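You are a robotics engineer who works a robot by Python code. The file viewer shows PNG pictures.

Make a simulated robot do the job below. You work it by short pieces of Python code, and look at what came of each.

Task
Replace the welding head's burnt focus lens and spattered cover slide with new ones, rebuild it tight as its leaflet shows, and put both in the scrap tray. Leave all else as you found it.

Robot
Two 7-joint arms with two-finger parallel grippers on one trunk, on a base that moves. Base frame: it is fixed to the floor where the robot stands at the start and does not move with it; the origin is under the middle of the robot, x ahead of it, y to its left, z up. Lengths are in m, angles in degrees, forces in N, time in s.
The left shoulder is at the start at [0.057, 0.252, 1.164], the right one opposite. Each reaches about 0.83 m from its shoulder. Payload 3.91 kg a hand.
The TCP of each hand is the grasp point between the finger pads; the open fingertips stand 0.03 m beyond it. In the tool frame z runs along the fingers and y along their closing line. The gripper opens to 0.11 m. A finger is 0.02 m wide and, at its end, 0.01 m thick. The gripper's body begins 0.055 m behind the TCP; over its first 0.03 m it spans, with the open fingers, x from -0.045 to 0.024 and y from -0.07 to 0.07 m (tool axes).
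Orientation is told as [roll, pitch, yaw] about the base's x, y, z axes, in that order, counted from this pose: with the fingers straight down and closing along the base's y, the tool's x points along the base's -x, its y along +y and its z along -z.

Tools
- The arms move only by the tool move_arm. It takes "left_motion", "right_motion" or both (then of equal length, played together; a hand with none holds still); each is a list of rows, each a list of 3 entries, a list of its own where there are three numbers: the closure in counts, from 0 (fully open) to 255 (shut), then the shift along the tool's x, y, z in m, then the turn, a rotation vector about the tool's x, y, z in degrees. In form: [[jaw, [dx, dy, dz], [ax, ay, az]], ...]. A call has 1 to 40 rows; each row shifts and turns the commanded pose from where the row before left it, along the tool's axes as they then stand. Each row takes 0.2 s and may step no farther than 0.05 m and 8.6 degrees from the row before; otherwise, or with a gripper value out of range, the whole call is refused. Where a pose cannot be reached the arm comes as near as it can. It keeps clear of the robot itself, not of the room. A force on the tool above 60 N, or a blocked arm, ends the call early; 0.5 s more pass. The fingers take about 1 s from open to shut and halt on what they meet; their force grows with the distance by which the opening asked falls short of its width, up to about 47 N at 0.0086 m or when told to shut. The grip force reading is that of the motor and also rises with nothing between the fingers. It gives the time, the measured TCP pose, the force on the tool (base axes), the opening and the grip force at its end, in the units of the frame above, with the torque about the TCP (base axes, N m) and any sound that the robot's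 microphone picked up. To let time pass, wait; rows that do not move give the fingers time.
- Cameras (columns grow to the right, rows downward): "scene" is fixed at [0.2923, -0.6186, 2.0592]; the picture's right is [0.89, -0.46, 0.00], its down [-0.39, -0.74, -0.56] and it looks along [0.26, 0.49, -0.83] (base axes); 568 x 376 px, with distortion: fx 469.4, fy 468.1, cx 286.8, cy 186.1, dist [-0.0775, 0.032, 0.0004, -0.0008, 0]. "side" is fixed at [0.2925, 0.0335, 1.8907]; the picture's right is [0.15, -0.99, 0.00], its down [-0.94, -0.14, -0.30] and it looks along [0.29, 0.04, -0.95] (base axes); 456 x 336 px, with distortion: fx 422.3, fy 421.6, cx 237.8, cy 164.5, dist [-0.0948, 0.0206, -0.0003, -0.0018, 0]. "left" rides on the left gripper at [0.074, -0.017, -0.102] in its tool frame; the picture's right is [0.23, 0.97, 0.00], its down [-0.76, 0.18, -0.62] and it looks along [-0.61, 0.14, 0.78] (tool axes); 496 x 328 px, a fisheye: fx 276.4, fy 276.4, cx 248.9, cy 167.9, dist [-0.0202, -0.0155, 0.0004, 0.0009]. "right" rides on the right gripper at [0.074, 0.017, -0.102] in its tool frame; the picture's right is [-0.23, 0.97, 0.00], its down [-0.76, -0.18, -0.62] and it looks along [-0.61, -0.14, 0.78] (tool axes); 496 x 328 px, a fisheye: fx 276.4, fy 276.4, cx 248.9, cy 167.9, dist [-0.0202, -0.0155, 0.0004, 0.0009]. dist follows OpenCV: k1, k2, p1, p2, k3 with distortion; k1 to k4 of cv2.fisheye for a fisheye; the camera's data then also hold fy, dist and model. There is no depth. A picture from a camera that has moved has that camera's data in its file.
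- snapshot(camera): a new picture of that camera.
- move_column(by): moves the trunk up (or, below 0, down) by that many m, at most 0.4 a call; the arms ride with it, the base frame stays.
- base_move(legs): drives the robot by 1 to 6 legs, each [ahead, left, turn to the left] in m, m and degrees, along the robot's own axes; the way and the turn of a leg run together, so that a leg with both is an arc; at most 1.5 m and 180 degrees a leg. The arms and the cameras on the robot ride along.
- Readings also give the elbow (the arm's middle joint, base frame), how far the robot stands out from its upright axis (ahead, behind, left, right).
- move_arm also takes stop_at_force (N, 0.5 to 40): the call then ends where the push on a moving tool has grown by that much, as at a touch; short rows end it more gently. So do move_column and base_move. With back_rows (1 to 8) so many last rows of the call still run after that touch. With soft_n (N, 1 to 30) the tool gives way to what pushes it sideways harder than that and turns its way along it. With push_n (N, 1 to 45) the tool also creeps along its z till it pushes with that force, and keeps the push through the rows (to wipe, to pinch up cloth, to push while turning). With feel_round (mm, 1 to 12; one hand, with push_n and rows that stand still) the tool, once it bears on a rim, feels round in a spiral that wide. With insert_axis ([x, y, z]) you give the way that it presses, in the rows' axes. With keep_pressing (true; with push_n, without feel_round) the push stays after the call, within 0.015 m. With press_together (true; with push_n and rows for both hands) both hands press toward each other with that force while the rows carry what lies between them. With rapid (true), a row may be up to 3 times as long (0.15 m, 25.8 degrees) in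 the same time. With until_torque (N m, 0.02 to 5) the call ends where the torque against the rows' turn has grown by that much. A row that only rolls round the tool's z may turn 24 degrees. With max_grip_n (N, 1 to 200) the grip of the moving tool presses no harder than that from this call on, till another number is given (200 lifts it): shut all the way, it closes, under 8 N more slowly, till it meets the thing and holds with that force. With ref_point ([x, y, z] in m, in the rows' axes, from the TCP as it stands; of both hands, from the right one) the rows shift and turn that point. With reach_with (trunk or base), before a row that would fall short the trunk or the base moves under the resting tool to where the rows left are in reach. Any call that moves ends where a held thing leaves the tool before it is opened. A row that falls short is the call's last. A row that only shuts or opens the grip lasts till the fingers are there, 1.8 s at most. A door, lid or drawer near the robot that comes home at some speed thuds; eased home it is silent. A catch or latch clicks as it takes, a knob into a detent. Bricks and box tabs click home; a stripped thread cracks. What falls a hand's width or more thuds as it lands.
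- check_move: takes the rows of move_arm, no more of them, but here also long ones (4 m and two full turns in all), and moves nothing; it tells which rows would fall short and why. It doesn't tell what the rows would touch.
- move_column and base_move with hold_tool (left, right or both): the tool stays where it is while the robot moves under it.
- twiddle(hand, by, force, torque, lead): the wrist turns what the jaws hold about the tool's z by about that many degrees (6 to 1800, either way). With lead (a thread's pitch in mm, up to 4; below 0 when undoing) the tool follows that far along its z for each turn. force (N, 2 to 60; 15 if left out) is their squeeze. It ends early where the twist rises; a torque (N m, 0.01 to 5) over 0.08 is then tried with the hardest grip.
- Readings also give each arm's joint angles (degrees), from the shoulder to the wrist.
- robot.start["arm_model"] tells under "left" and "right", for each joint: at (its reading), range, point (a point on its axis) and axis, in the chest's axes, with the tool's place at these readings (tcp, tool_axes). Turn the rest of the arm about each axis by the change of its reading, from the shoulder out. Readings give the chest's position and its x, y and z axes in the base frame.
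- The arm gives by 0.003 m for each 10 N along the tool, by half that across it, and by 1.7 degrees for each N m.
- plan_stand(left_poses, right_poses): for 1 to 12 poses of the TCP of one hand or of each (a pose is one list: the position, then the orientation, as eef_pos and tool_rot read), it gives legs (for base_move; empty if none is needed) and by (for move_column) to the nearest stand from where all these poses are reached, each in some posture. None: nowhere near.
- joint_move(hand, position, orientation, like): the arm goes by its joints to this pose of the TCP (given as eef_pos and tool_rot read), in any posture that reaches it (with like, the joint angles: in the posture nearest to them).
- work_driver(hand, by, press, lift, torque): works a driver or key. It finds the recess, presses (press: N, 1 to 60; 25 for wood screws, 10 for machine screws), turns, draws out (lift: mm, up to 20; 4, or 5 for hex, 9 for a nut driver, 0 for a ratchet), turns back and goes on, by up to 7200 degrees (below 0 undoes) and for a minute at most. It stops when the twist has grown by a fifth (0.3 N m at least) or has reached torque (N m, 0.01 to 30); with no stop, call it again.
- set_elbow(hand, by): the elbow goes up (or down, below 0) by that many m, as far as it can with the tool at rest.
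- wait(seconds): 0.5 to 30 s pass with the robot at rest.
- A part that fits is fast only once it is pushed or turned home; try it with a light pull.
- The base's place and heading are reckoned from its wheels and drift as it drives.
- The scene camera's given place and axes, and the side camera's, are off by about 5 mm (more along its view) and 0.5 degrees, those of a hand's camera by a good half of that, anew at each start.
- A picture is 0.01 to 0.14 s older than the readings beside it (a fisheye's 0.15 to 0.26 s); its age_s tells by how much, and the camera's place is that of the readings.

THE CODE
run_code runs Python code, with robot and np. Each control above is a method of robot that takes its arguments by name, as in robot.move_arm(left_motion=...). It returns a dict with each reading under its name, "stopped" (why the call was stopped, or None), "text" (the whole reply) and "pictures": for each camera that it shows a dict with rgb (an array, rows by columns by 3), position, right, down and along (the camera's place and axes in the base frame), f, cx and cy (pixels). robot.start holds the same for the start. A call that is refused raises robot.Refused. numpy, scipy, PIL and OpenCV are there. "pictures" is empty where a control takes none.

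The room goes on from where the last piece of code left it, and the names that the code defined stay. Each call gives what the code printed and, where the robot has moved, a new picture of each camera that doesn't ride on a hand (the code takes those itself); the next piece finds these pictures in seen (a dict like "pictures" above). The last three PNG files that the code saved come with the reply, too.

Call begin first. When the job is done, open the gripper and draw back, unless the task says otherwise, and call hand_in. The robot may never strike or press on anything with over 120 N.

Request:
begin()

```text
The code runs in /workdir/runs/start0.
time: 0.0
left_eef_pos: [0.3891, 0.1876, 1.2011]
left_tool_rot: [-0.1, 0.0, 0.0]
left_force: [0.6, 0.5, 0.2]
left_ft_torque: [0.0, -0.02, 0.01]
left_opening: 0.1101
left_grip_force: 0.1
left_joint angles: [133.8, 42.3, -71.9, 112.1, 117.2, -112.1, 77.6]
left_elbow: [0.3005, 0.4547, 1.2608]
right_eef_pos: [0.3927, -0.1819, 1.2416]
right_tool_rot: [0.0, 0.0, 0.1]
right_force: [0.2, -0.3, -0.5]
right_ft_torque: [-0.02, -0.02, 0.0]
right_opening: 0.1101
right_grip_force: 0.1
right_joint angles: [138.5, 39.1, -71.7, 105.8, -59.9, 115.2, -103.2]
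right_elbow: [0.3022, -0.4402, 1.2864]
trunk travel left (down, up): [-0.425, 0.089]
robot x, y, heading: [0.0006, 0.0004, -0.0]
stands out: [0.437, 0.28, 0.527, 0.513]
chest position: [0.0398, 0.0004, 1.1719]
chest axes: [[0.913, 0.0, -0.4079], [0.0, 1.0, 0.0], [0.4079, 0.0, 0.913]]
at 0 s; pictures: scene, side
```

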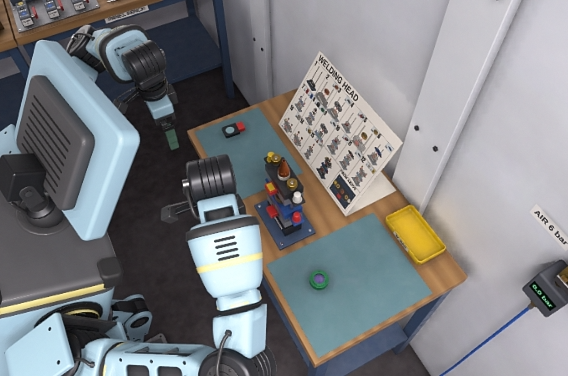

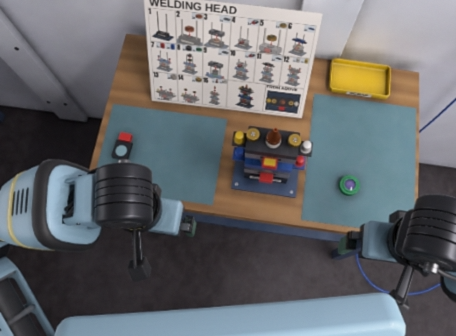

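```python
from PIL import Image
import cv2, json
def save(p,name,s=1,crop=None):
    a=p['rgb'] if isinstance(p,dict) else p
    im=Image.fromarray(a)
    if crop: im=im.crop(crop)
    if s!=1: im=im.resize((int(im.width*s),int(im.height*s)),Image.LANCZOS)
    im.save(name)
print(robot.start.keys())
print(robot.start['arm_model'])
for k,v in robot.start['pictures'].items():
    print(k,{a:b for a,b in v.items() if a!='rgb'})
save(robot.start['pictures']['side'],'a.png',3)
l=robot.snapshot(camera='left'); r=robot.snapshot(camera='right')
print(l['text'])
print({a:b for a,b in l['pictures']['left'].items() if a!='rgb'})
save(l['pictures']['left'],'l.png',2); save(r['pictures']['right'],'r.png',2)
```

```text
dict_keys(['stopped', 'text', 'time', 'left_eef_pos', 'left_tool_rot', 'left_force', 'left_ft_torque', 'left_opening', 'left_grip_force', 'left_joint angles', 'left_elbow', 'right_eef_pos', 'right_tool_rot', 'right_force', 'right_ft_torque', 'right_opening', 'right_grip_force', 'right_joint angles', 'right_elbow', 'trunk travel left (down, up)', 'robot x, y, heading', 'stands out', 'chest position', 'chest axes', 'pictures', 'arm_model'])
{'left': {'at': [133.82, 42.35, -71.89, 112.1, 117.23, -112.08, 77.63], 'range': [[-66.0, 170.0], [-23.0, 147.0], [-147.0, 147.0], [2.0, 144.0], [-164.0, 164.0], [-115.0, 115.0], [-172.0, 172.0]], 'point': [[0.02, 0.182, 0.0], [0.02, 0.252, 0.0], [0.0732, 0.3193, 0.0511], [0.2049, 0.4551, 0.1903], [0.2252, 0.377, 0.254], [0.231, 0.1881, 0.343], [0.2534, 0.188, 0.2928]], 'axis': [[0.0, -1.0, 0.0], [-0.6924, 0.0, 0.7215], [-0.5332, -0.6736, -0.5118], [0.8092, -0.2298, -0.5407], [-0.0279, 0.9043, -0.426], [-0.8921, -0.2148, -0.3976], [-0.4075, 0.002, 0.9132]], 'slides': [False, False, False, False, False, False, False], 'tcp': [0.3085,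 0.1877, 0.1695], 'tool_axes': [[-0.9132, -0.0007, -0.4075], [0.0002, 1.0, -0.0021], [0.4075, -0.002, -0.9132]]}, 'right': {'at': [138.52, 39.1, -71.73, 105.82, -59.91, 115.16, -103.24], 'range': [[-66.0, 170.0], [-23.0, 147.0], [-147.0, 147.0], [2.0, 144.0], [-164.0, 164.0], [-115.0, 115.0], [-172.0, 172.0]], 'point': [[0.02, -0.182, 0.0], [0.02, -0.252, 0.0], [0.0713, -0.315, 0.058], [0.1959, -0.4398, 0.2132], [0.2136, -0.3654, 0.2818], [0.2168, -0.1813, 0.3806], [0.2393, -0.1813, 0.3304]], 'axis': [[0.0, -1.0, 0.0], [0.7492, 0.0, -0.6624], [0.514, -0.6307, 0.5814], [-0.8424, -0.2433, 0.4808], [0.0155, 0.881, 0.4729], [-0.8885, 0.2291, -0.3977], [0.4086, 0.0001, -0.9127]], 'slides': [False, False, False, False, False, False, False], 'tcp': [0.2945, -0.1813, 0.2072], 'tool_axes': [[-0.9127, 0.0001, -0.4086], [0.0, 1.0, 0.0002], [0.4086, 0.0001, -0.9127]]}}
scene {'position': array([ 0.2923, -0.6186,  2.0592]), 'right': array([ 0.8855, -0.4647,  0.    ]), 'down': array([-0.3859, -0.7352, -0.5573]), 'along': array([ 0.259 ,  0.4935, -0.8303]), 'f': 469.4, 'cx': 286.8, 'cy': 186.1, 'fy': 468.1, 'dist': array([-0.0775,  0.032 ,  0.0004, -0.0008,  0.    ]), 'model': 'radial', 'age_s': 0.097}
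right {'position': array([ 0.3172, -0.1647,  1.3433]), 'right': array([ 0.2278,  0.9737, -0.    ]), 'down': array([ 0.7609, -0.178 ,  0.624 ]), 'along': array([ 0.6076, -0.1421, -0.7814]), 'f': 276.4, 'cx': 248.9, 'cy': 167.9, 'fy': 276.4, 'dist': array([-0.0202, -0.0155,  0.0004,  0.0009]), 'model': 'fisheye', 'age_s': 0.244}
left {'position': array([0.3148, 0.1702, 1.3033]), 'right': array([-0.227 ,  0.9739, -0.003 ]), 'down': array([0.7611, 0.1793, 0.6233]), 'along': array([ 0.6076,  0.1392, -0.7819]), 'f': 276.4, 'cx': 248.9, 'cy': 167.9, 'fy': 276.4, 'dist': array([-0.0202, -0.0155,  0.0004,  0.0009]), 'model': 'fisheye', 'age_s': 0.245}
side {'position': array([0.2925, 0.0335, 1.8907]), 'right': array([ 0.1478, -0.989 ,  0.    ]), 'down': array([-0.9443, -0.1411, -0.2973]), 'along': array([ 0.294 ,  0.0439, -0.9548]), 'f': 422.3, 'cx': 237.8, 'cy': 164.5, 'fy': 421.6, 'dist': array([-0.0948,  0.0206, -0.0003, -0.0018,  0.    ]), 'model': 'radial', 'age_s': 0.104}
taken
{'position': array([0.3148, 0.1702, 1.3033]), 'right': array([-0.227 ,  0.9739, -0.003 ]), 'down': array([0.7611, 0.1793, 0.6233]), 'along': array([ 0.6076,  0.1392, -0.7819]), 'f': 276.4, 'cx': 248.9, 'cy': 167.9, 'fy': 276.4, 'dist': array([-0.0202, -0.0155,  0.0004,  0.0009]), 'model': 'fisheye', 'age_s': 0.245}
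at 0 s; pictures: a.png, l.png, r.png
```

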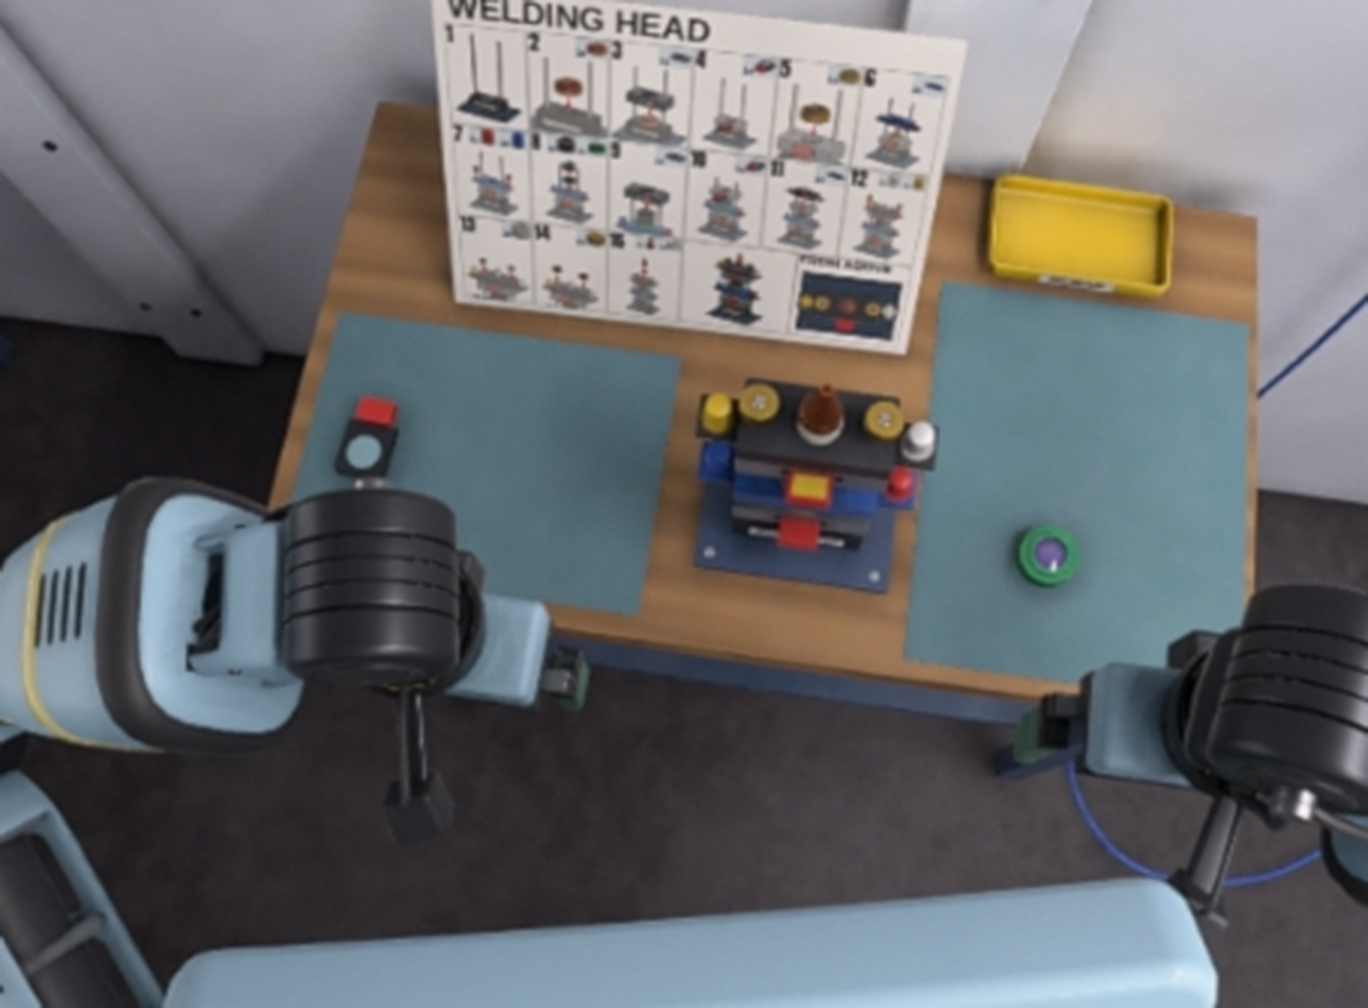

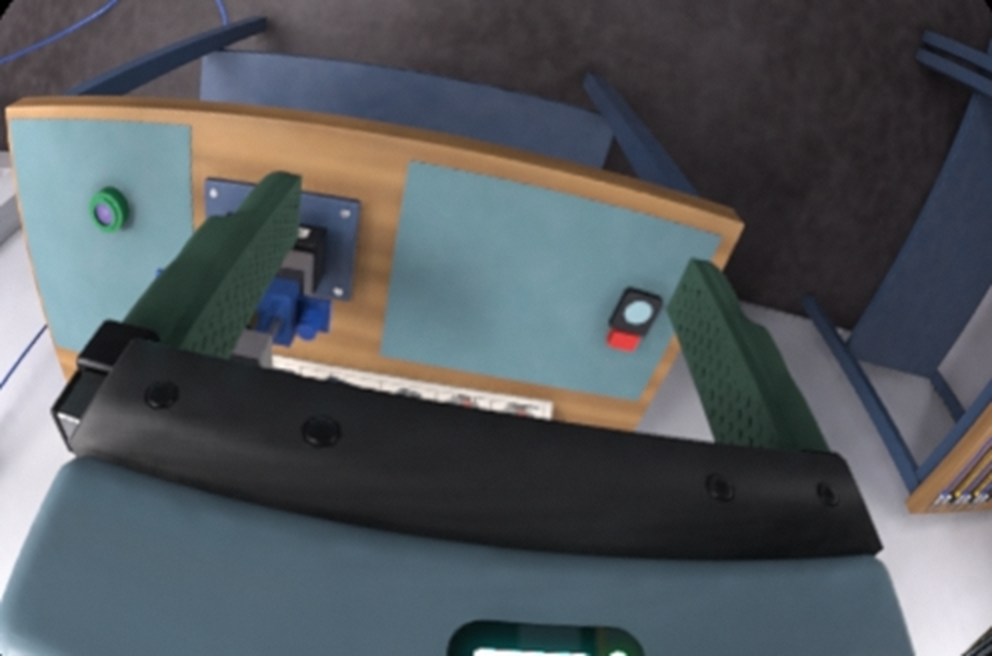

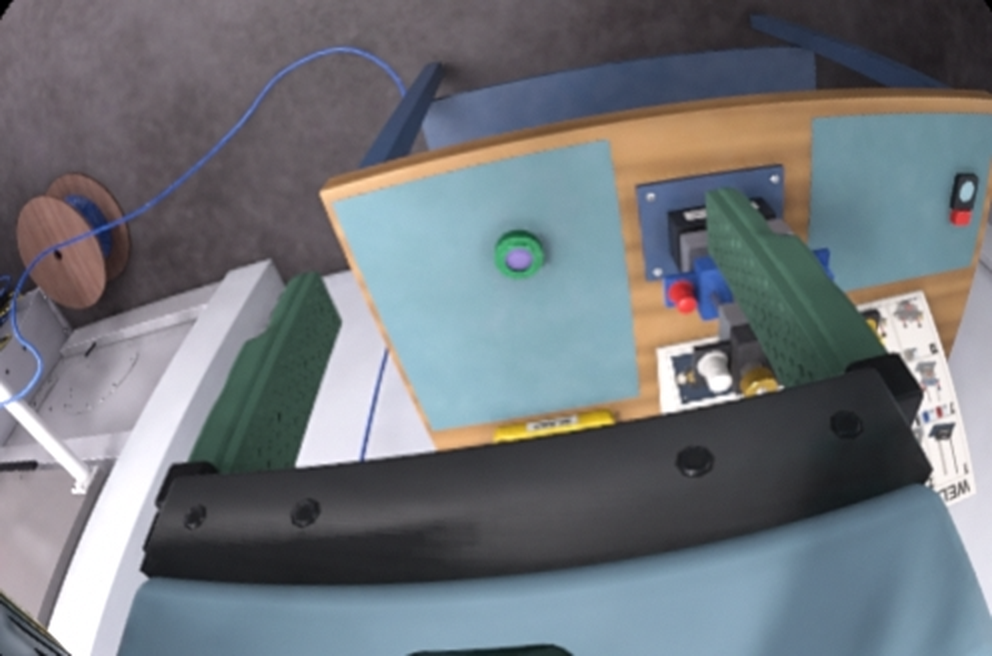

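```python
import time
from scipy.spatial.transform import Rotation as Rot
np.set_printoptions(precision=4,suppress=True,linewidth=150)
R0=np.diag([-1.,1,-1])
def rpy2R(r): return Rot.from_euler('xyz',r,degrees=True).as_matrix()@R0
def R2rpy(R): return Rot.from_matrix(R@R0).as_euler('xyz',degrees=True)
def camK(p): return np.array([[p['f'],0,p['cx']],[0,p['fy'],p['cy']],[0,0,1.]])
def camR(p):
    M=np.array([p['right'],p['down'],p['along']]).T
    u,s,vt=np.linalg.svd(M); return u@vt
def ray(p,uv):
    pts=np.array(uv,float).reshape(-1,1,2)
    if p['model']=='fisheye': n=cv2.fisheye.undistortPoints(pts,camK(p),np.array(p['dist'],float))
    else: n=cv2.undistortPoints(pts,camK(p),np.array(p['dist'],float))
    n=n.reshape(-1,2); d=np.c_[n,np.ones(len(n))]@camR(p).T
    d/=np.linalg.norm(d,axis=1)[:,None]
    return d[0] if np.ndim(uv)==1 else d
def proj(p,X):
    X=np.array(X,float); one=X.ndim==1
    c=(X.reshape(-1,3)-p['position'])@camR(p)
    if p['model']=='fisheye':
        r=np.hypot(c[:,0],c[:,1]); th=np.arctan2(r,c[:,2]); k=p['dist']
        td=th*(1+k[0]*th**2+k[1]*th**4+k[2]*th**6+k[3]*th**8)
        s=td/np.maximum(r,1e-12)
        uv=np.c_[p['f']*c[:,0]*s+p['cx'],p['fy']*c[:,1]*s+p['cy']]
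    else:
        uv=cv2.projectPoints(c,np.zeros(3),np.zeros(3),camK(p),np.array(p['dist'],float))[0].reshape(-1,2)
    return uv[0] if one else uv
def tri(*obs):
    A=np.zeros((3,3));b=np.zeros(3)
    for p,uv in obs:
        d=ray(p,uv);M=np.eye(3)-np.outer(d,d);A+=M;b+=M@p['position']
    X=np.linalg.solve(A,b)
    return X,[np.round(proj(p,X)-uv,1) for p,uv in obs]
def onz(p,uv,z):
    d=ray(p,uv);return p['position']+d*(z-p['position'][2])/d[2]
S=robot.start['pictures']; sc,sd=S['scene'],S['side']; L0,R0p=l['pictures']['left'],r['pictures']['right']
print('lens',tri((sc,(319,279)),(sd,(349.5,184)),(R0p,(259.5,129)),(L0,(53,106))))
print('slide',tri((sc,(230,130)),(sd,(121,150.5)),(R0p,(482.5,95)),(L0,(319,156))))
print('nozzle',tri((sc,(283.5,159)),(sd,(275,129))))
print('leaf TR',tri((sc,(402,141)),(sd,(322,14))))
print('leaf BR',tri((sc,(346,215)),(sd,(302,117))))
print('leaf BL',tri((sc,(279,124)),(sd,(152,100))))
print('table FL',tri((sc,(187,130)),(L0,(371,111))))
print('table FR',tri((sc,(316,366)),(R0p,(161,96)),(L0,(4,54))))
save(sc,'a.png',3)
```

```text
lens (array([ 0.6063, -0.211 ,  0.8417]), [array([-0.1,  0.1]), array([-0.3, -0.2]), array([-0.7, -1.6]), array([-0.3,  1.5])])
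slide (array([0.6086, 0.3915, 0.8424]), [array([1. , 1.3]), array([ 0.5, -0.1]), array([ 1.4, -0.5]), array([1. , 0.6])])
nozzle (array([0.6103, 0.0079, 1.1312]), [array([-0.6,  0.5]), array([ 0. , -0.9])])
leaf TR (array([ 0.9225, -0.0649,  1.0993]), [array([-1.4,  1.6]), array([ 0.1, -2.6])])
leaf BR (array([ 0.7787, -0.0703,  0.8396]), [array([-0.7,  0.6]), array([ 0.1, -1. ])])
leaf BL (array([0.7645, 0.3413, 0.846 ]), [array([-0.4,  0.3]), array([ 0. , -0.6])])
table FL (array([0.4715, 0.4416, 0.8677]), [array([-0.4,  0.9]), array([0.6, 1.7])])
table FR (array([ 0.4912, -0.4036,  0.8099]), [array([ 0.4, -1.1]), array([-1.9, -1.5]), array([0.4, 0.9])])
at 0 s; pictures: a.png
```

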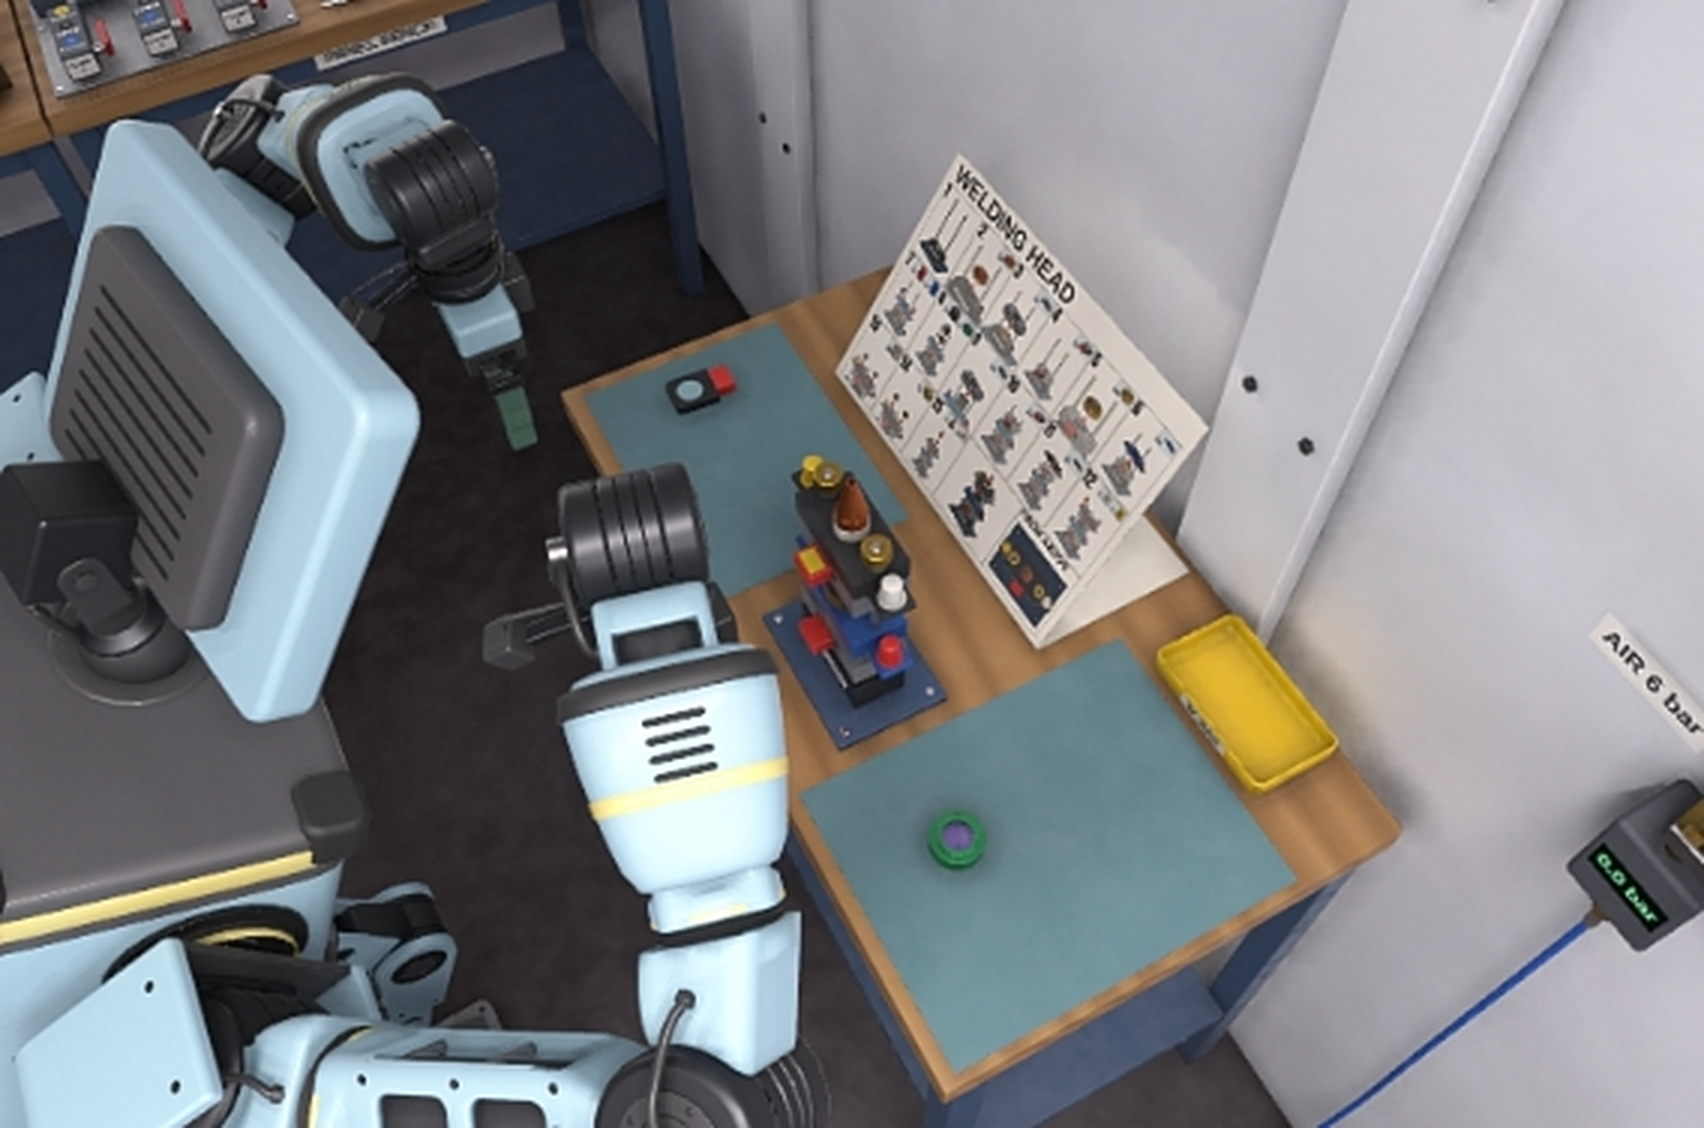

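```python
ST=dict(robot.start)
JAW={'left':0,'right':0}
def upd(r):
    for k,v in r.items():
        if k not in('pictures','text'): ST[k]=v
    return r
def pose(h): return np.array(ST[h+'_eef_pos'],float),rpy2R(ST[h+'_tool_rot'])
def brief(r,h):
    print(f"t={r.get('time')} {h} pos={np.array(r[h+'_eef_pos'])} rot={r[h+'_tool_rot']} F={r[h+'_force']} T={r[h+'_ft_torque']} open={r[h+'_opening']} grip={r[h+'_grip_force']} stop={r['stopped']}")
    for ln in r['text'].split('\n'):
        k=ln.split(':')[0]
        if not (k.startswith('left_') or k.startswith('right_') or k in('time','trunk travel left (down, up)','robot x, y, heading','stands out','chest position','chest axes')): print('   |',ln)
def mkrows(p0,Ra,p1,Rb,jaw,step=0.04,ang=7.0):
    rv=Rot.from_matrix(Ra.T@Rb).as_rotvec()
    n=int(max(1,np.ceil(np.linalg.norm(p1-p0)/step),np.ceil(np.degrees(np.linalg.norm(rv))/ang)))
    rows=[];R=Ra.copy();dR=Rot.from_rotvec(rv/n).as_matrix()
    for i in range(n):
        rows.append([int(jaw),[float(x) for x in R.T@((p1-p0)/n)],[float(x) for x in np.degrees(rv/n)]]);R=R@dR
    return rows
def asR(o,h):
    if o is None: return pose(h)[1]
    o=np.array(o,float); return o if o.shape==(3,3) else rpy2R(o)
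def mv(h,rows,quiet=False,**kw):
    r=upd(robot.move_arm(**{h+'_motion':rows},**kw)); JAW[h]=rows[-1][0]
    if not quiet or r['stopped']: brief(r,h)
    return r
def goto(h,p,o=None,jaw=None,step=0.04,ang=7.0,quiet=False,**kw):
    p0,Ra=pose(h);Rb=asR(o,h)
    rows=mkrows(p0,Ra,np.array(p,float),Rb,JAW[h] if jaw is None else jaw,step,ang)
    while rows:
        r=mv(h,rows[:40],quiet,**kw);rows=rows[40:]
        if r['stopped']:break
    return r
def chk(h,p,o=None):
    p0,Ra=pose(h);Rb=asR(o,h)
    rows=mkrows(p0,Ra,np.array(p,float),Rb,JAW[h],0.05,8.5)
    r=robot.check_move(**{h+'_motion':rows[:40]});print('CHK',h,p,r['text']);return r
def snap(c): return robot.snapshot(camera=c)['pictures'][c]
CAMOFF={'left':np.array([0.074,-0.017,-0.102]),'right':np.array([0.074,0.017,-0.102])}
def viewpose(h,target,o,d,row=95):
    # TCP place so that target is seen at picture column cx and given row
    R=asR(o,h);s=1 if h=='left' else -1
    dn=np.array([-0.7609,0.178*s,-0.624]);al=np.array([-0.6076,0.1421*s,0.7814])
    a=(row-167.9)/276.4;v=R@(al*np.cos(a)+dn*np.sin(a))
    return np.array(target)-v*d-R@CAMOFF[h]
def saveh(p,name,s=2,crop=None):
    im=Image.fromarray(p['rgb'])
    if crop: im=im.crop(crop)
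    im=im.resize((int(im.width*s),int(im.height*s)),Image.BICUBIC).rotate(180); im.save(name)
p=viewpose('left',[0.84,0.23,0.975],[0,-40,-10],0.27);print(p)
chk('left',p,[0,-40,-10])
```

```text
[0.7233 0.243  1.0667]
CHK left [0.7233 0.243  1.0667] every row is in reach
at 0 s; pictures: scene, side
```

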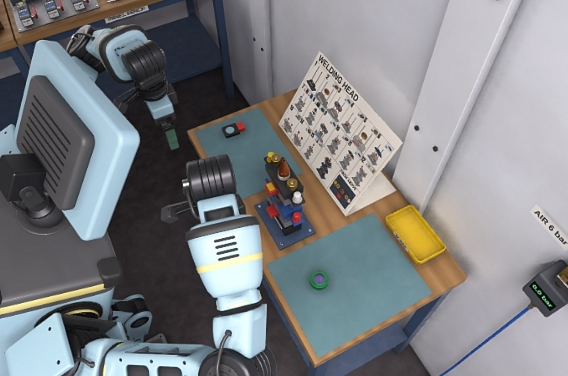

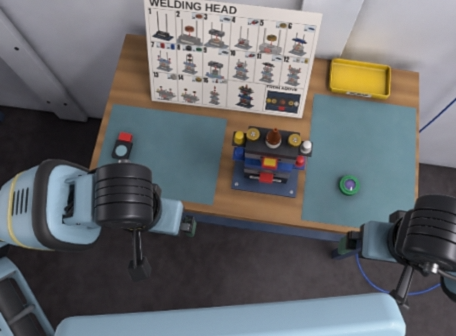

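```python
goto('left',[0.55,0.25,1.18],[0,-30,0])
goto('left',[0.715,0.245,1.07],[0,-40,-8])
A1=snap('left');saveh(A1,'l.png',3)
```

```text
t=1.5 left pos=[0.5483 0.2513 1.1792] rot=[0.0, -29.7, -0.1] F=[0.4, 0.3, 0.1] T=[0.0, 0.01, 0.0] open=0.1101 grip=0.1 stop=None
   | left joints allow a turn about the tool's z of: [220.0, -120.0]
t=3.0 left pos=[0.7201 0.2463 1.0708] rot=[-0.2, -40.1, -7.7] F=[-0.5, -0.2, 0.3] T=[0.0, 0.02, 0.03] open=0.1101 grip=0.0 stop=None
   | left joints allow a turn about the tool's z of: [210.0, -140.0]
at 3 s; pictures: scene, side, l.png
```

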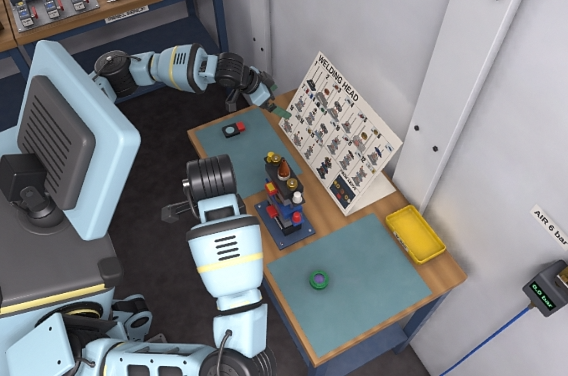

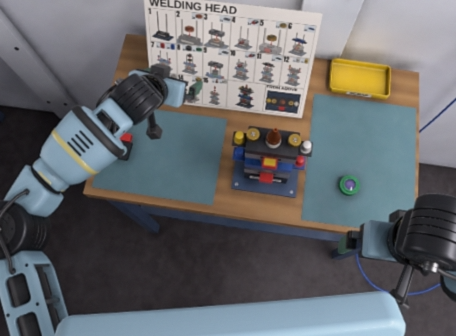

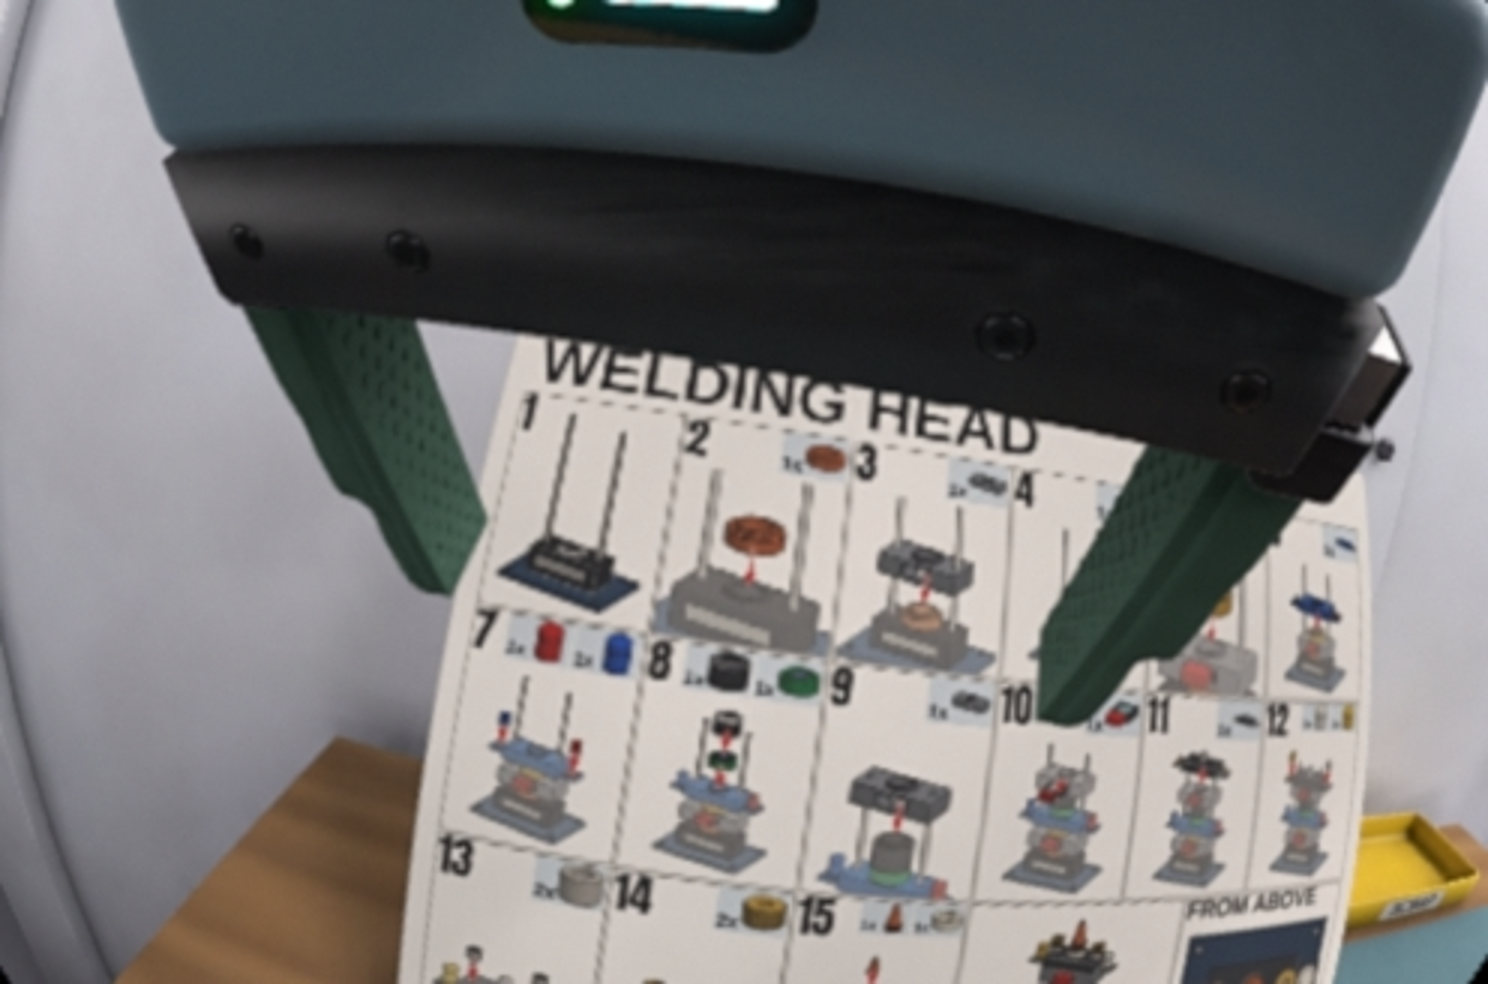

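```python
LB=np.array([0.7645,0.345,0.838]);LU=np.array([0.034,-0.9994,0]);LV=np.array([0.484,0.016,0.875]);LN=np.cross(LU,LV)
print(LN)
def rect(p,O,U,V,u0,u1,v0,v1,res):
    us=np.arange(u0,u1,res);vs=np.arange(v1,v0,-res)
    X=O+us[None,:,None]*U+vs[:,None,None]*V
    uv=proj(p,X.reshape(-1,3)).reshape(len(vs),len(us),2).astype(np.float32)
    return cv2.remap(p['rgb'],uv[...,0],uv[...,1],cv2.INTER_CUBIC)
def sharp(a,sig=3,k=0.8):
    b=cv2.GaussianBlur(a,(0,0),sig);return cv2.addWeighted(a,1+k,b,-k,0)
def leafshot(h,u,v,o,d=0.185,name='l.png',w=0.11,hh=0.065):
    T=LB+u*LU+v*LV
    p=viewpose(h,T,o,d,row=105)
    R=rpy2R(o);tips=[p+R@np.array([0,s*0.065,0.03]) for s in(1,-1)]
    print(p,[round(float((t-LB)@LN),3) for t in tips])
    goto(h,p,o,quiet=True);robot.wait(seconds=0.5)
    A=snap(h);Image.fromarray(sharp(rect(A,LB,LU,LV,u-w,u+w,v-hh,v+hh,0.00015))).save(name);return A
A2=leafshot('left',0.11,0.215,[0,-38,-8],name='a.png')
A3=leafshot('left',0.11,0.135,[0,-38,-8],name='b.png')
A4=leafshot('left',0.11,0.055,[0,-35,-12],name='c.png')
```

```text
[-0.8745 -0.0298  0.4843]
[0.8297 0.2433 1.0749] [0.024, 0.043]
[0.7909 0.242  1.0049] [0.024, 0.043]
[0.7552 0.2432 0.9371] [0.019, 0.046]
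at 8 s; pictures: scene, side, a.png, b.png, c.png
```

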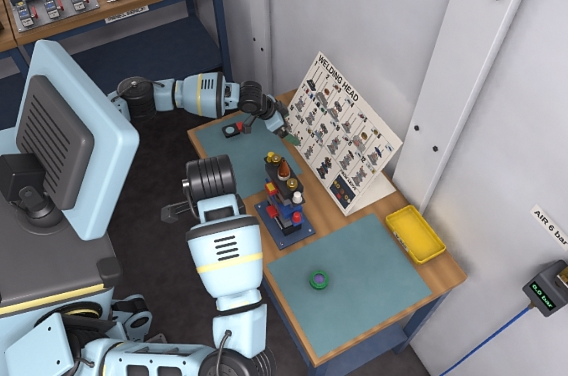

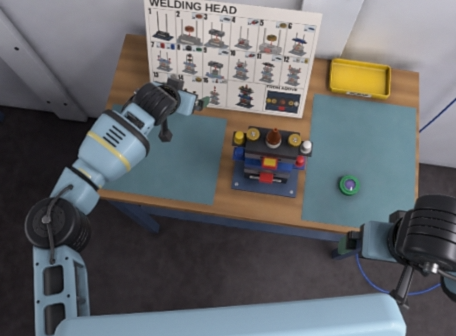

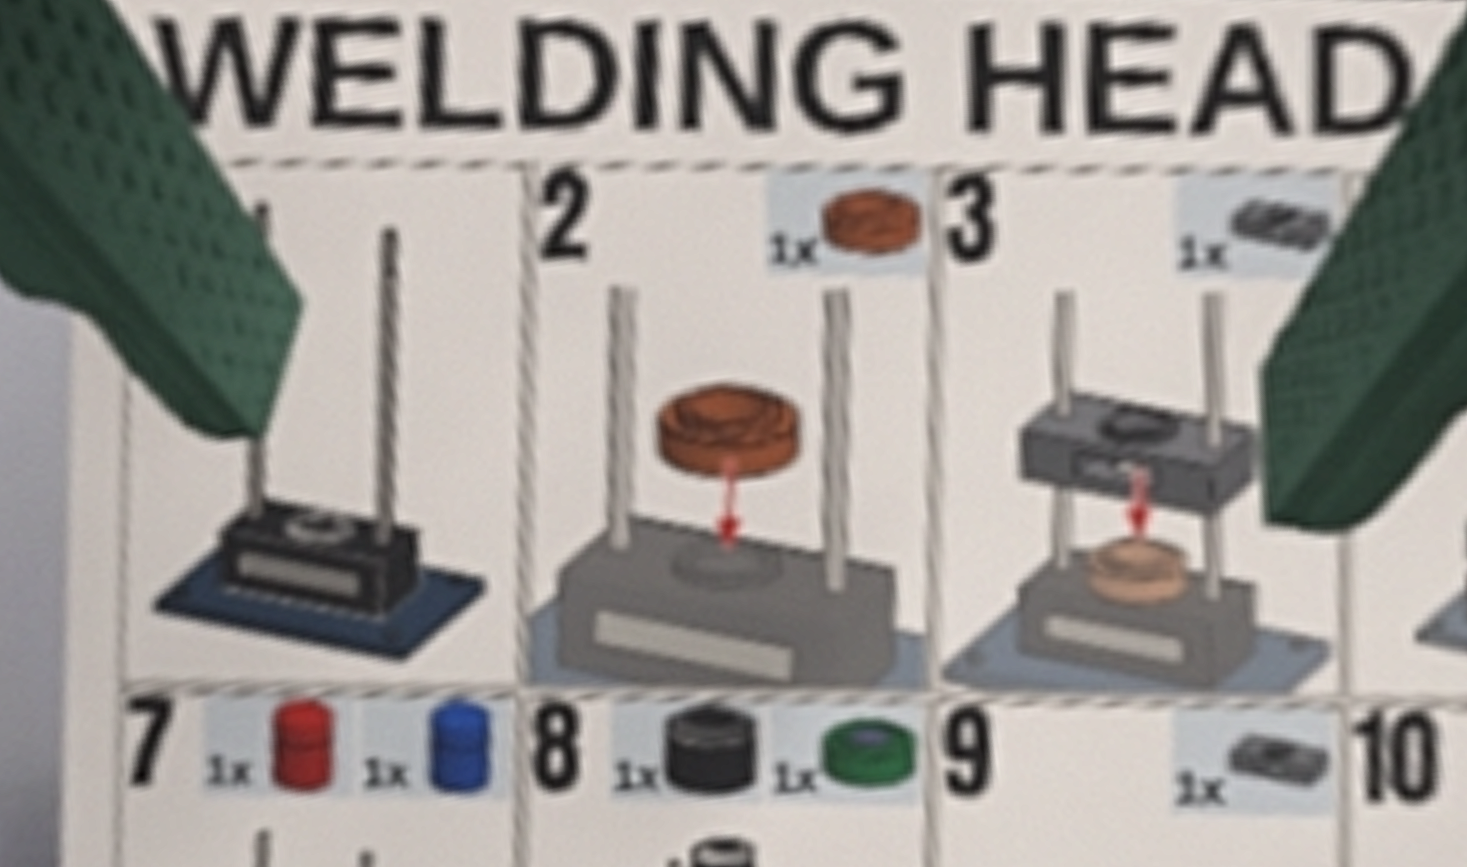

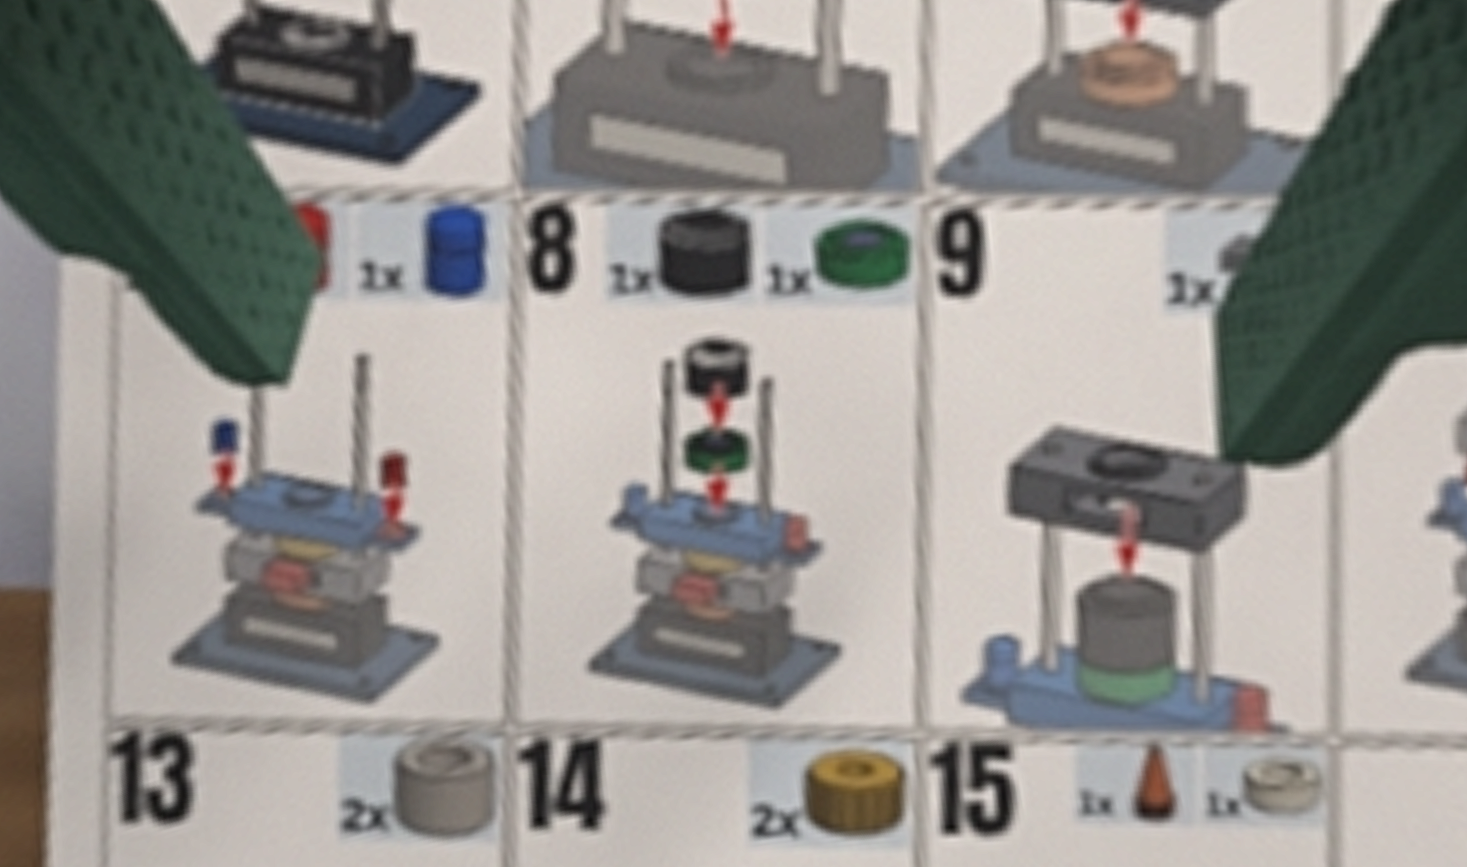

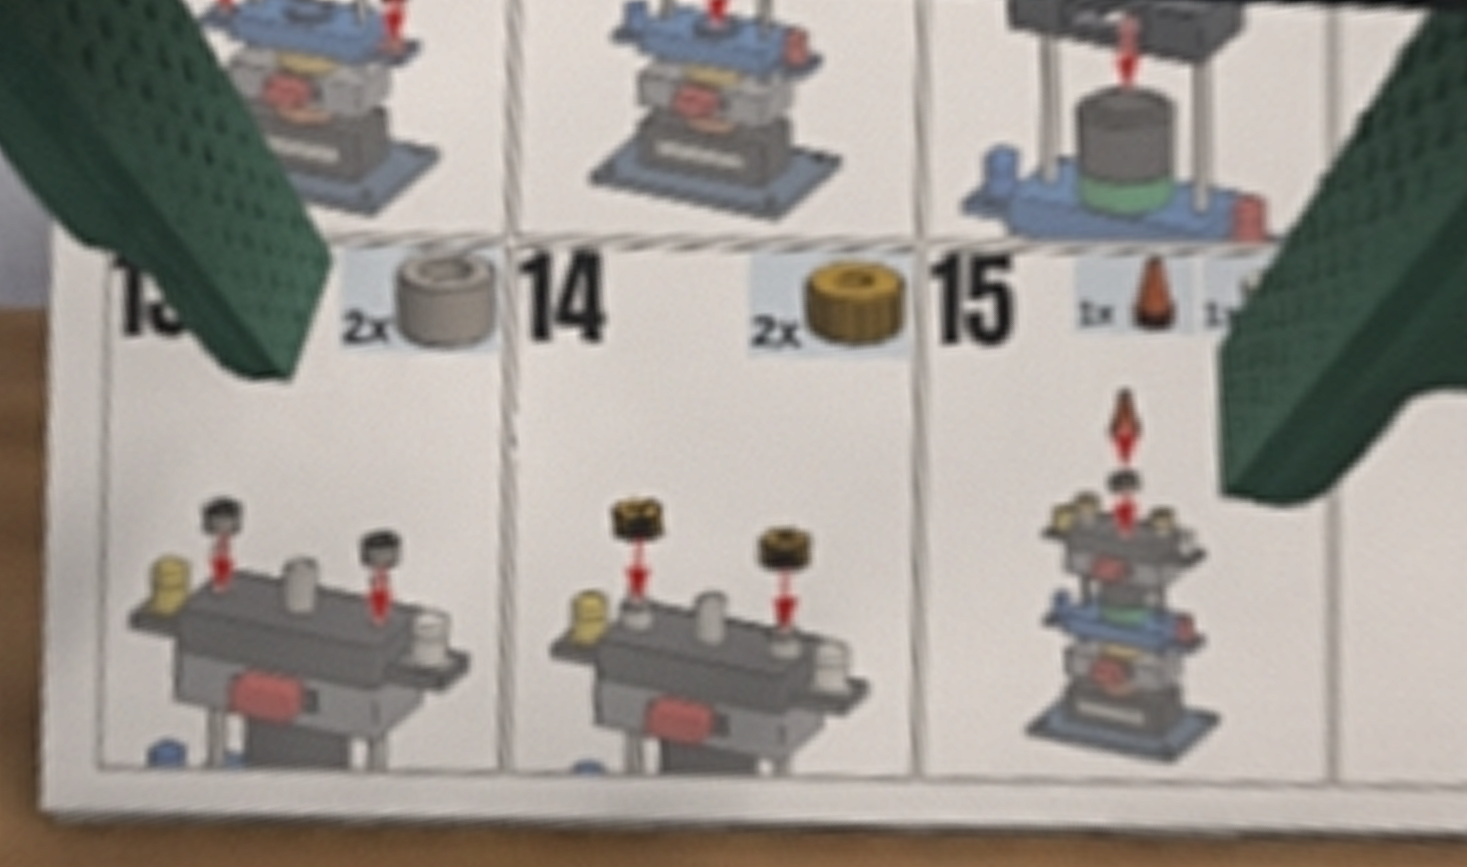

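```python
def handpts(h,p,R):
    P=[]
    for y in(-0.065,0.065):
        for z in(0.03,0,-0.03): P.append(([0,y,z],0.012))
    for x in(-0.04,0.02):
        for y in(-0.07,0,0.07):
            for z in(-0.058,-0.085): P.append(([x,y,z],0.008))
    P.append((CAMOFF[h],0.028));P.append(([0,0,-0.12],0.055));P.append(([0,0,-0.19],0.07))
    return [(p+R@np.array(a,float),r) for a,r in P]
def clear(h,p,o,box=((0.575,-0.10,0.82),(0.65,0.12,1.135))):
    R=asR(o,h);lo,hi=np.array(box[0]),np.array(box[1])
    P=handpts(h,np.array(p,float),R)
    dh=min(np.linalg.norm(np.maximum(0,np.maximum(lo-q,q-hi)))-r for q,r in P)
    dl=min(((q-LB)@LN-r) if -0.03<(q-LB)@LU<0.45 and (q-LB)@LV<0.33 else 1 for q,r in P)
    return round(dh,3),round(dl,3),round(min(q[2]-r for q,r in P)-0.825,3)
for h,u,v,o in [('left',0.27,0.215,[-15,-35,-18]),('left',0.25,0.135,[-15,-35,-25]),('left',0.25,0.055,[-20,-25,-25]),('right',0.34,0.215,[15,-35,18]),('right',0.34,0.135,[15,-30,25]),('right',0.35,0.055,[20,-25,25])]:
    p=viewpose(h,LB+u*LU+v*LV,o,0.205,row=105);print(h,p,clear(h,p,o))
```

```text
left [0.8298 0.1135 1.0854] (np.float64(0.052), np.float64(0.001), np.float64(0.211))
left [0.795  0.1378 1.0154] (np.float64(0.051), np.float64(-0.007), np.float64(0.141))
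left [0.7701 0.1378 0.9526] (np.float64(0.042), np.float64(-0.014), np.float64(0.07))
right [ 0.8322 -0.0263  1.0854] (np.float64(0.043), np.float64(0.006), np.float64(0.211))
right [ 0.803  -0.0309  1.0201] (np.float64(0.024), np.float64(-0.003), np.float64(0.143))
right [ 0.7735 -0.0457  0.9526] (np.float64(0.005), np.float64(-0.009), np.float64(0.07))
at 8 s; pictures: none, as the robot has not moved
```

```python
cands=[('left',0.27,0.215,[-5,-38,-12],0.205),('left',0.245,0.135,[-5,-38,-22],0.215),('left',0.24,0.055,[-8,-32,-26],0.225)]
for h,u,v,o,d in cands:
    p=viewpose(h,LB+u*LU+v*LV,o,d,row=105);print(h,p,clear(h,p,o))
goto('left',[0.76,0.22,1.05],[0,-38,-12],quiet=True)
out=[]
for (h,u,v,o,d),n in zip(cands,'abc'):
    p=viewpose(h,LB+u*LU+v*LV,o,d,row=105)
    if min(clear(h,p,o))>0.012: out.append(leafshot(h,u,v,o,d,name=n+'.png'))
```

```text
left [0.8193 0.0952 1.0839] (np.float64(0.021), np.float64(0.021), np.float64(0.219))
left [0.7752 0.132  1.0185] (np.float64(0.012), np.float64(0.019), np.float64(0.153))
left [0.7396 0.1451 0.9606] (np.float64(-0.003), np.float64(0.019), np.float64(0.091))
[0.8193 0.0952 1.0839] [0.033, 0.071]
at 11 s; pictures: scene, side, a.png
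```

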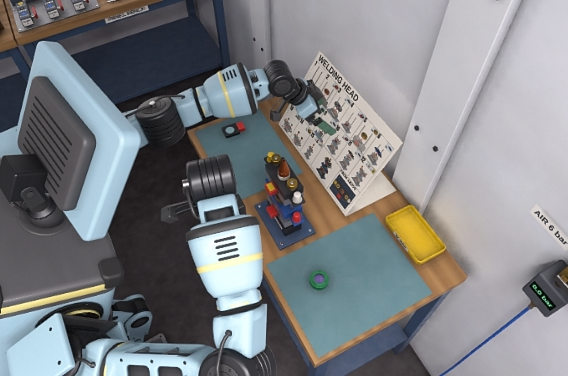

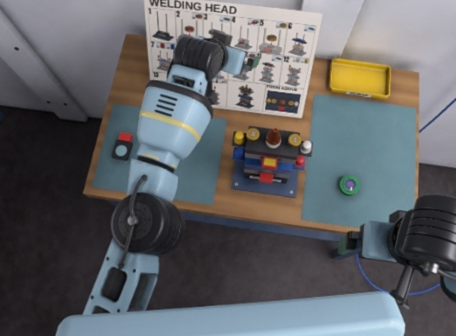

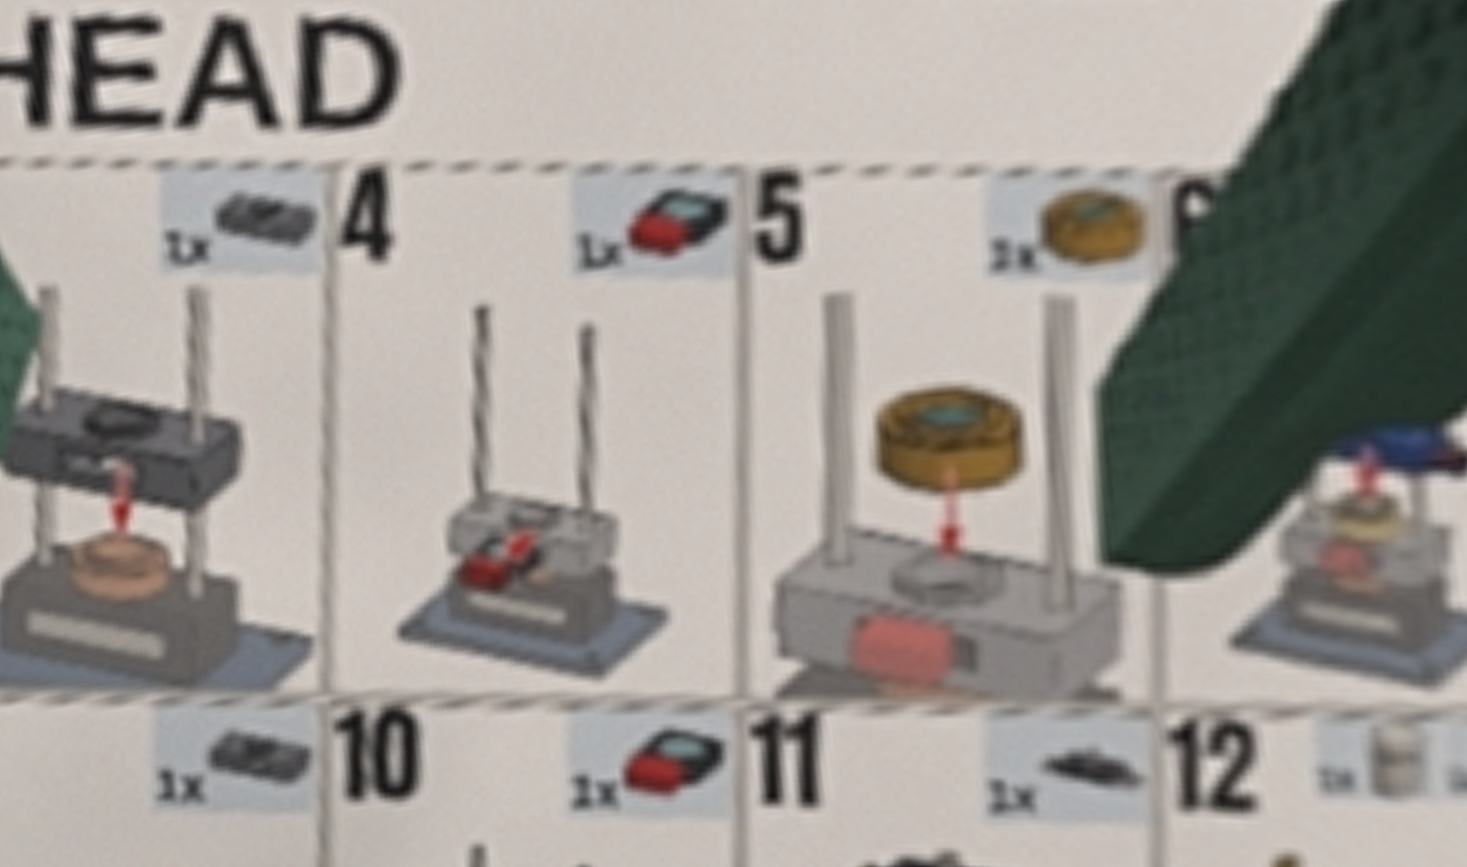

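```python
print(ST['left_elbow'])
cands=[('left',0.27,0.135,[-10,-22,-10],0.215),('left',0.26,0.06,[-14,-10,-10],0.235)]
out2=[]
for (h,u,v,o,d),n in zip(cands,'abc'):
    p=viewpose(h,LB+u*LU+v*LV,o,d,row=105);print(h,p,clear(h,p,o))
    if min(clear(h,p,o))>0.012: out2.append(leafshot(h,u,v,o,d,name=n+'.png'));print(ST['left_elbow'],ST['left_eef_pos'])
```

```text
[0.3853, 0.1957, 1.1993]
left [0.7925 0.0976 1.0346] (np.float64(0.009), np.float64(0.024), np.float64(0.16))
left [0.7635 0.114  0.9927] (np.float64(0.003), np.float64(0.033), np.float64(0.112))
at 11 s; pictures: none, as the robot has not moved
```

```python
cands=[('left',0.27,0.14,[-8,-18,-6],0.2),('left',0.25,0.065,[-10,-5,-5],0.215)]
out2=[]
for (h,u,v,o,d),n in zip(cands,'abc'):
    p=viewpose(h,LB+u*LU+v*LV,o,d,row=105);print(h,p,clear(h,p,o))
    if min(clear(h,p,o))>0.012: out2.append(leafshot(h,u,v,o,d,name=n+'.png'));print(ST['left_elbow'],ST['left_eef_pos'])
```

```text
left [0.8088 0.0892 1.0316] (np.float64(0.029), np.float64(0.015), np.float64(0.158))
[0.8088 0.0892 1.0316] [0.027, 0.056]
[0.3872, 0.2024, 1.2004] [0.8015, 0.1283, 1.0764]
left [0.7813 0.1102 0.9844] (np.float64(0.021), np.float64(0.022), np.float64(0.107))
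[0.7813 0.1102 0.9844] [0.034, 0.06]
[0.3838, 0.2011, 1.1968] [0.8012, 0.1277, 1.0747]
at 13 s; pictures: scene, side, a.png, b.png
```

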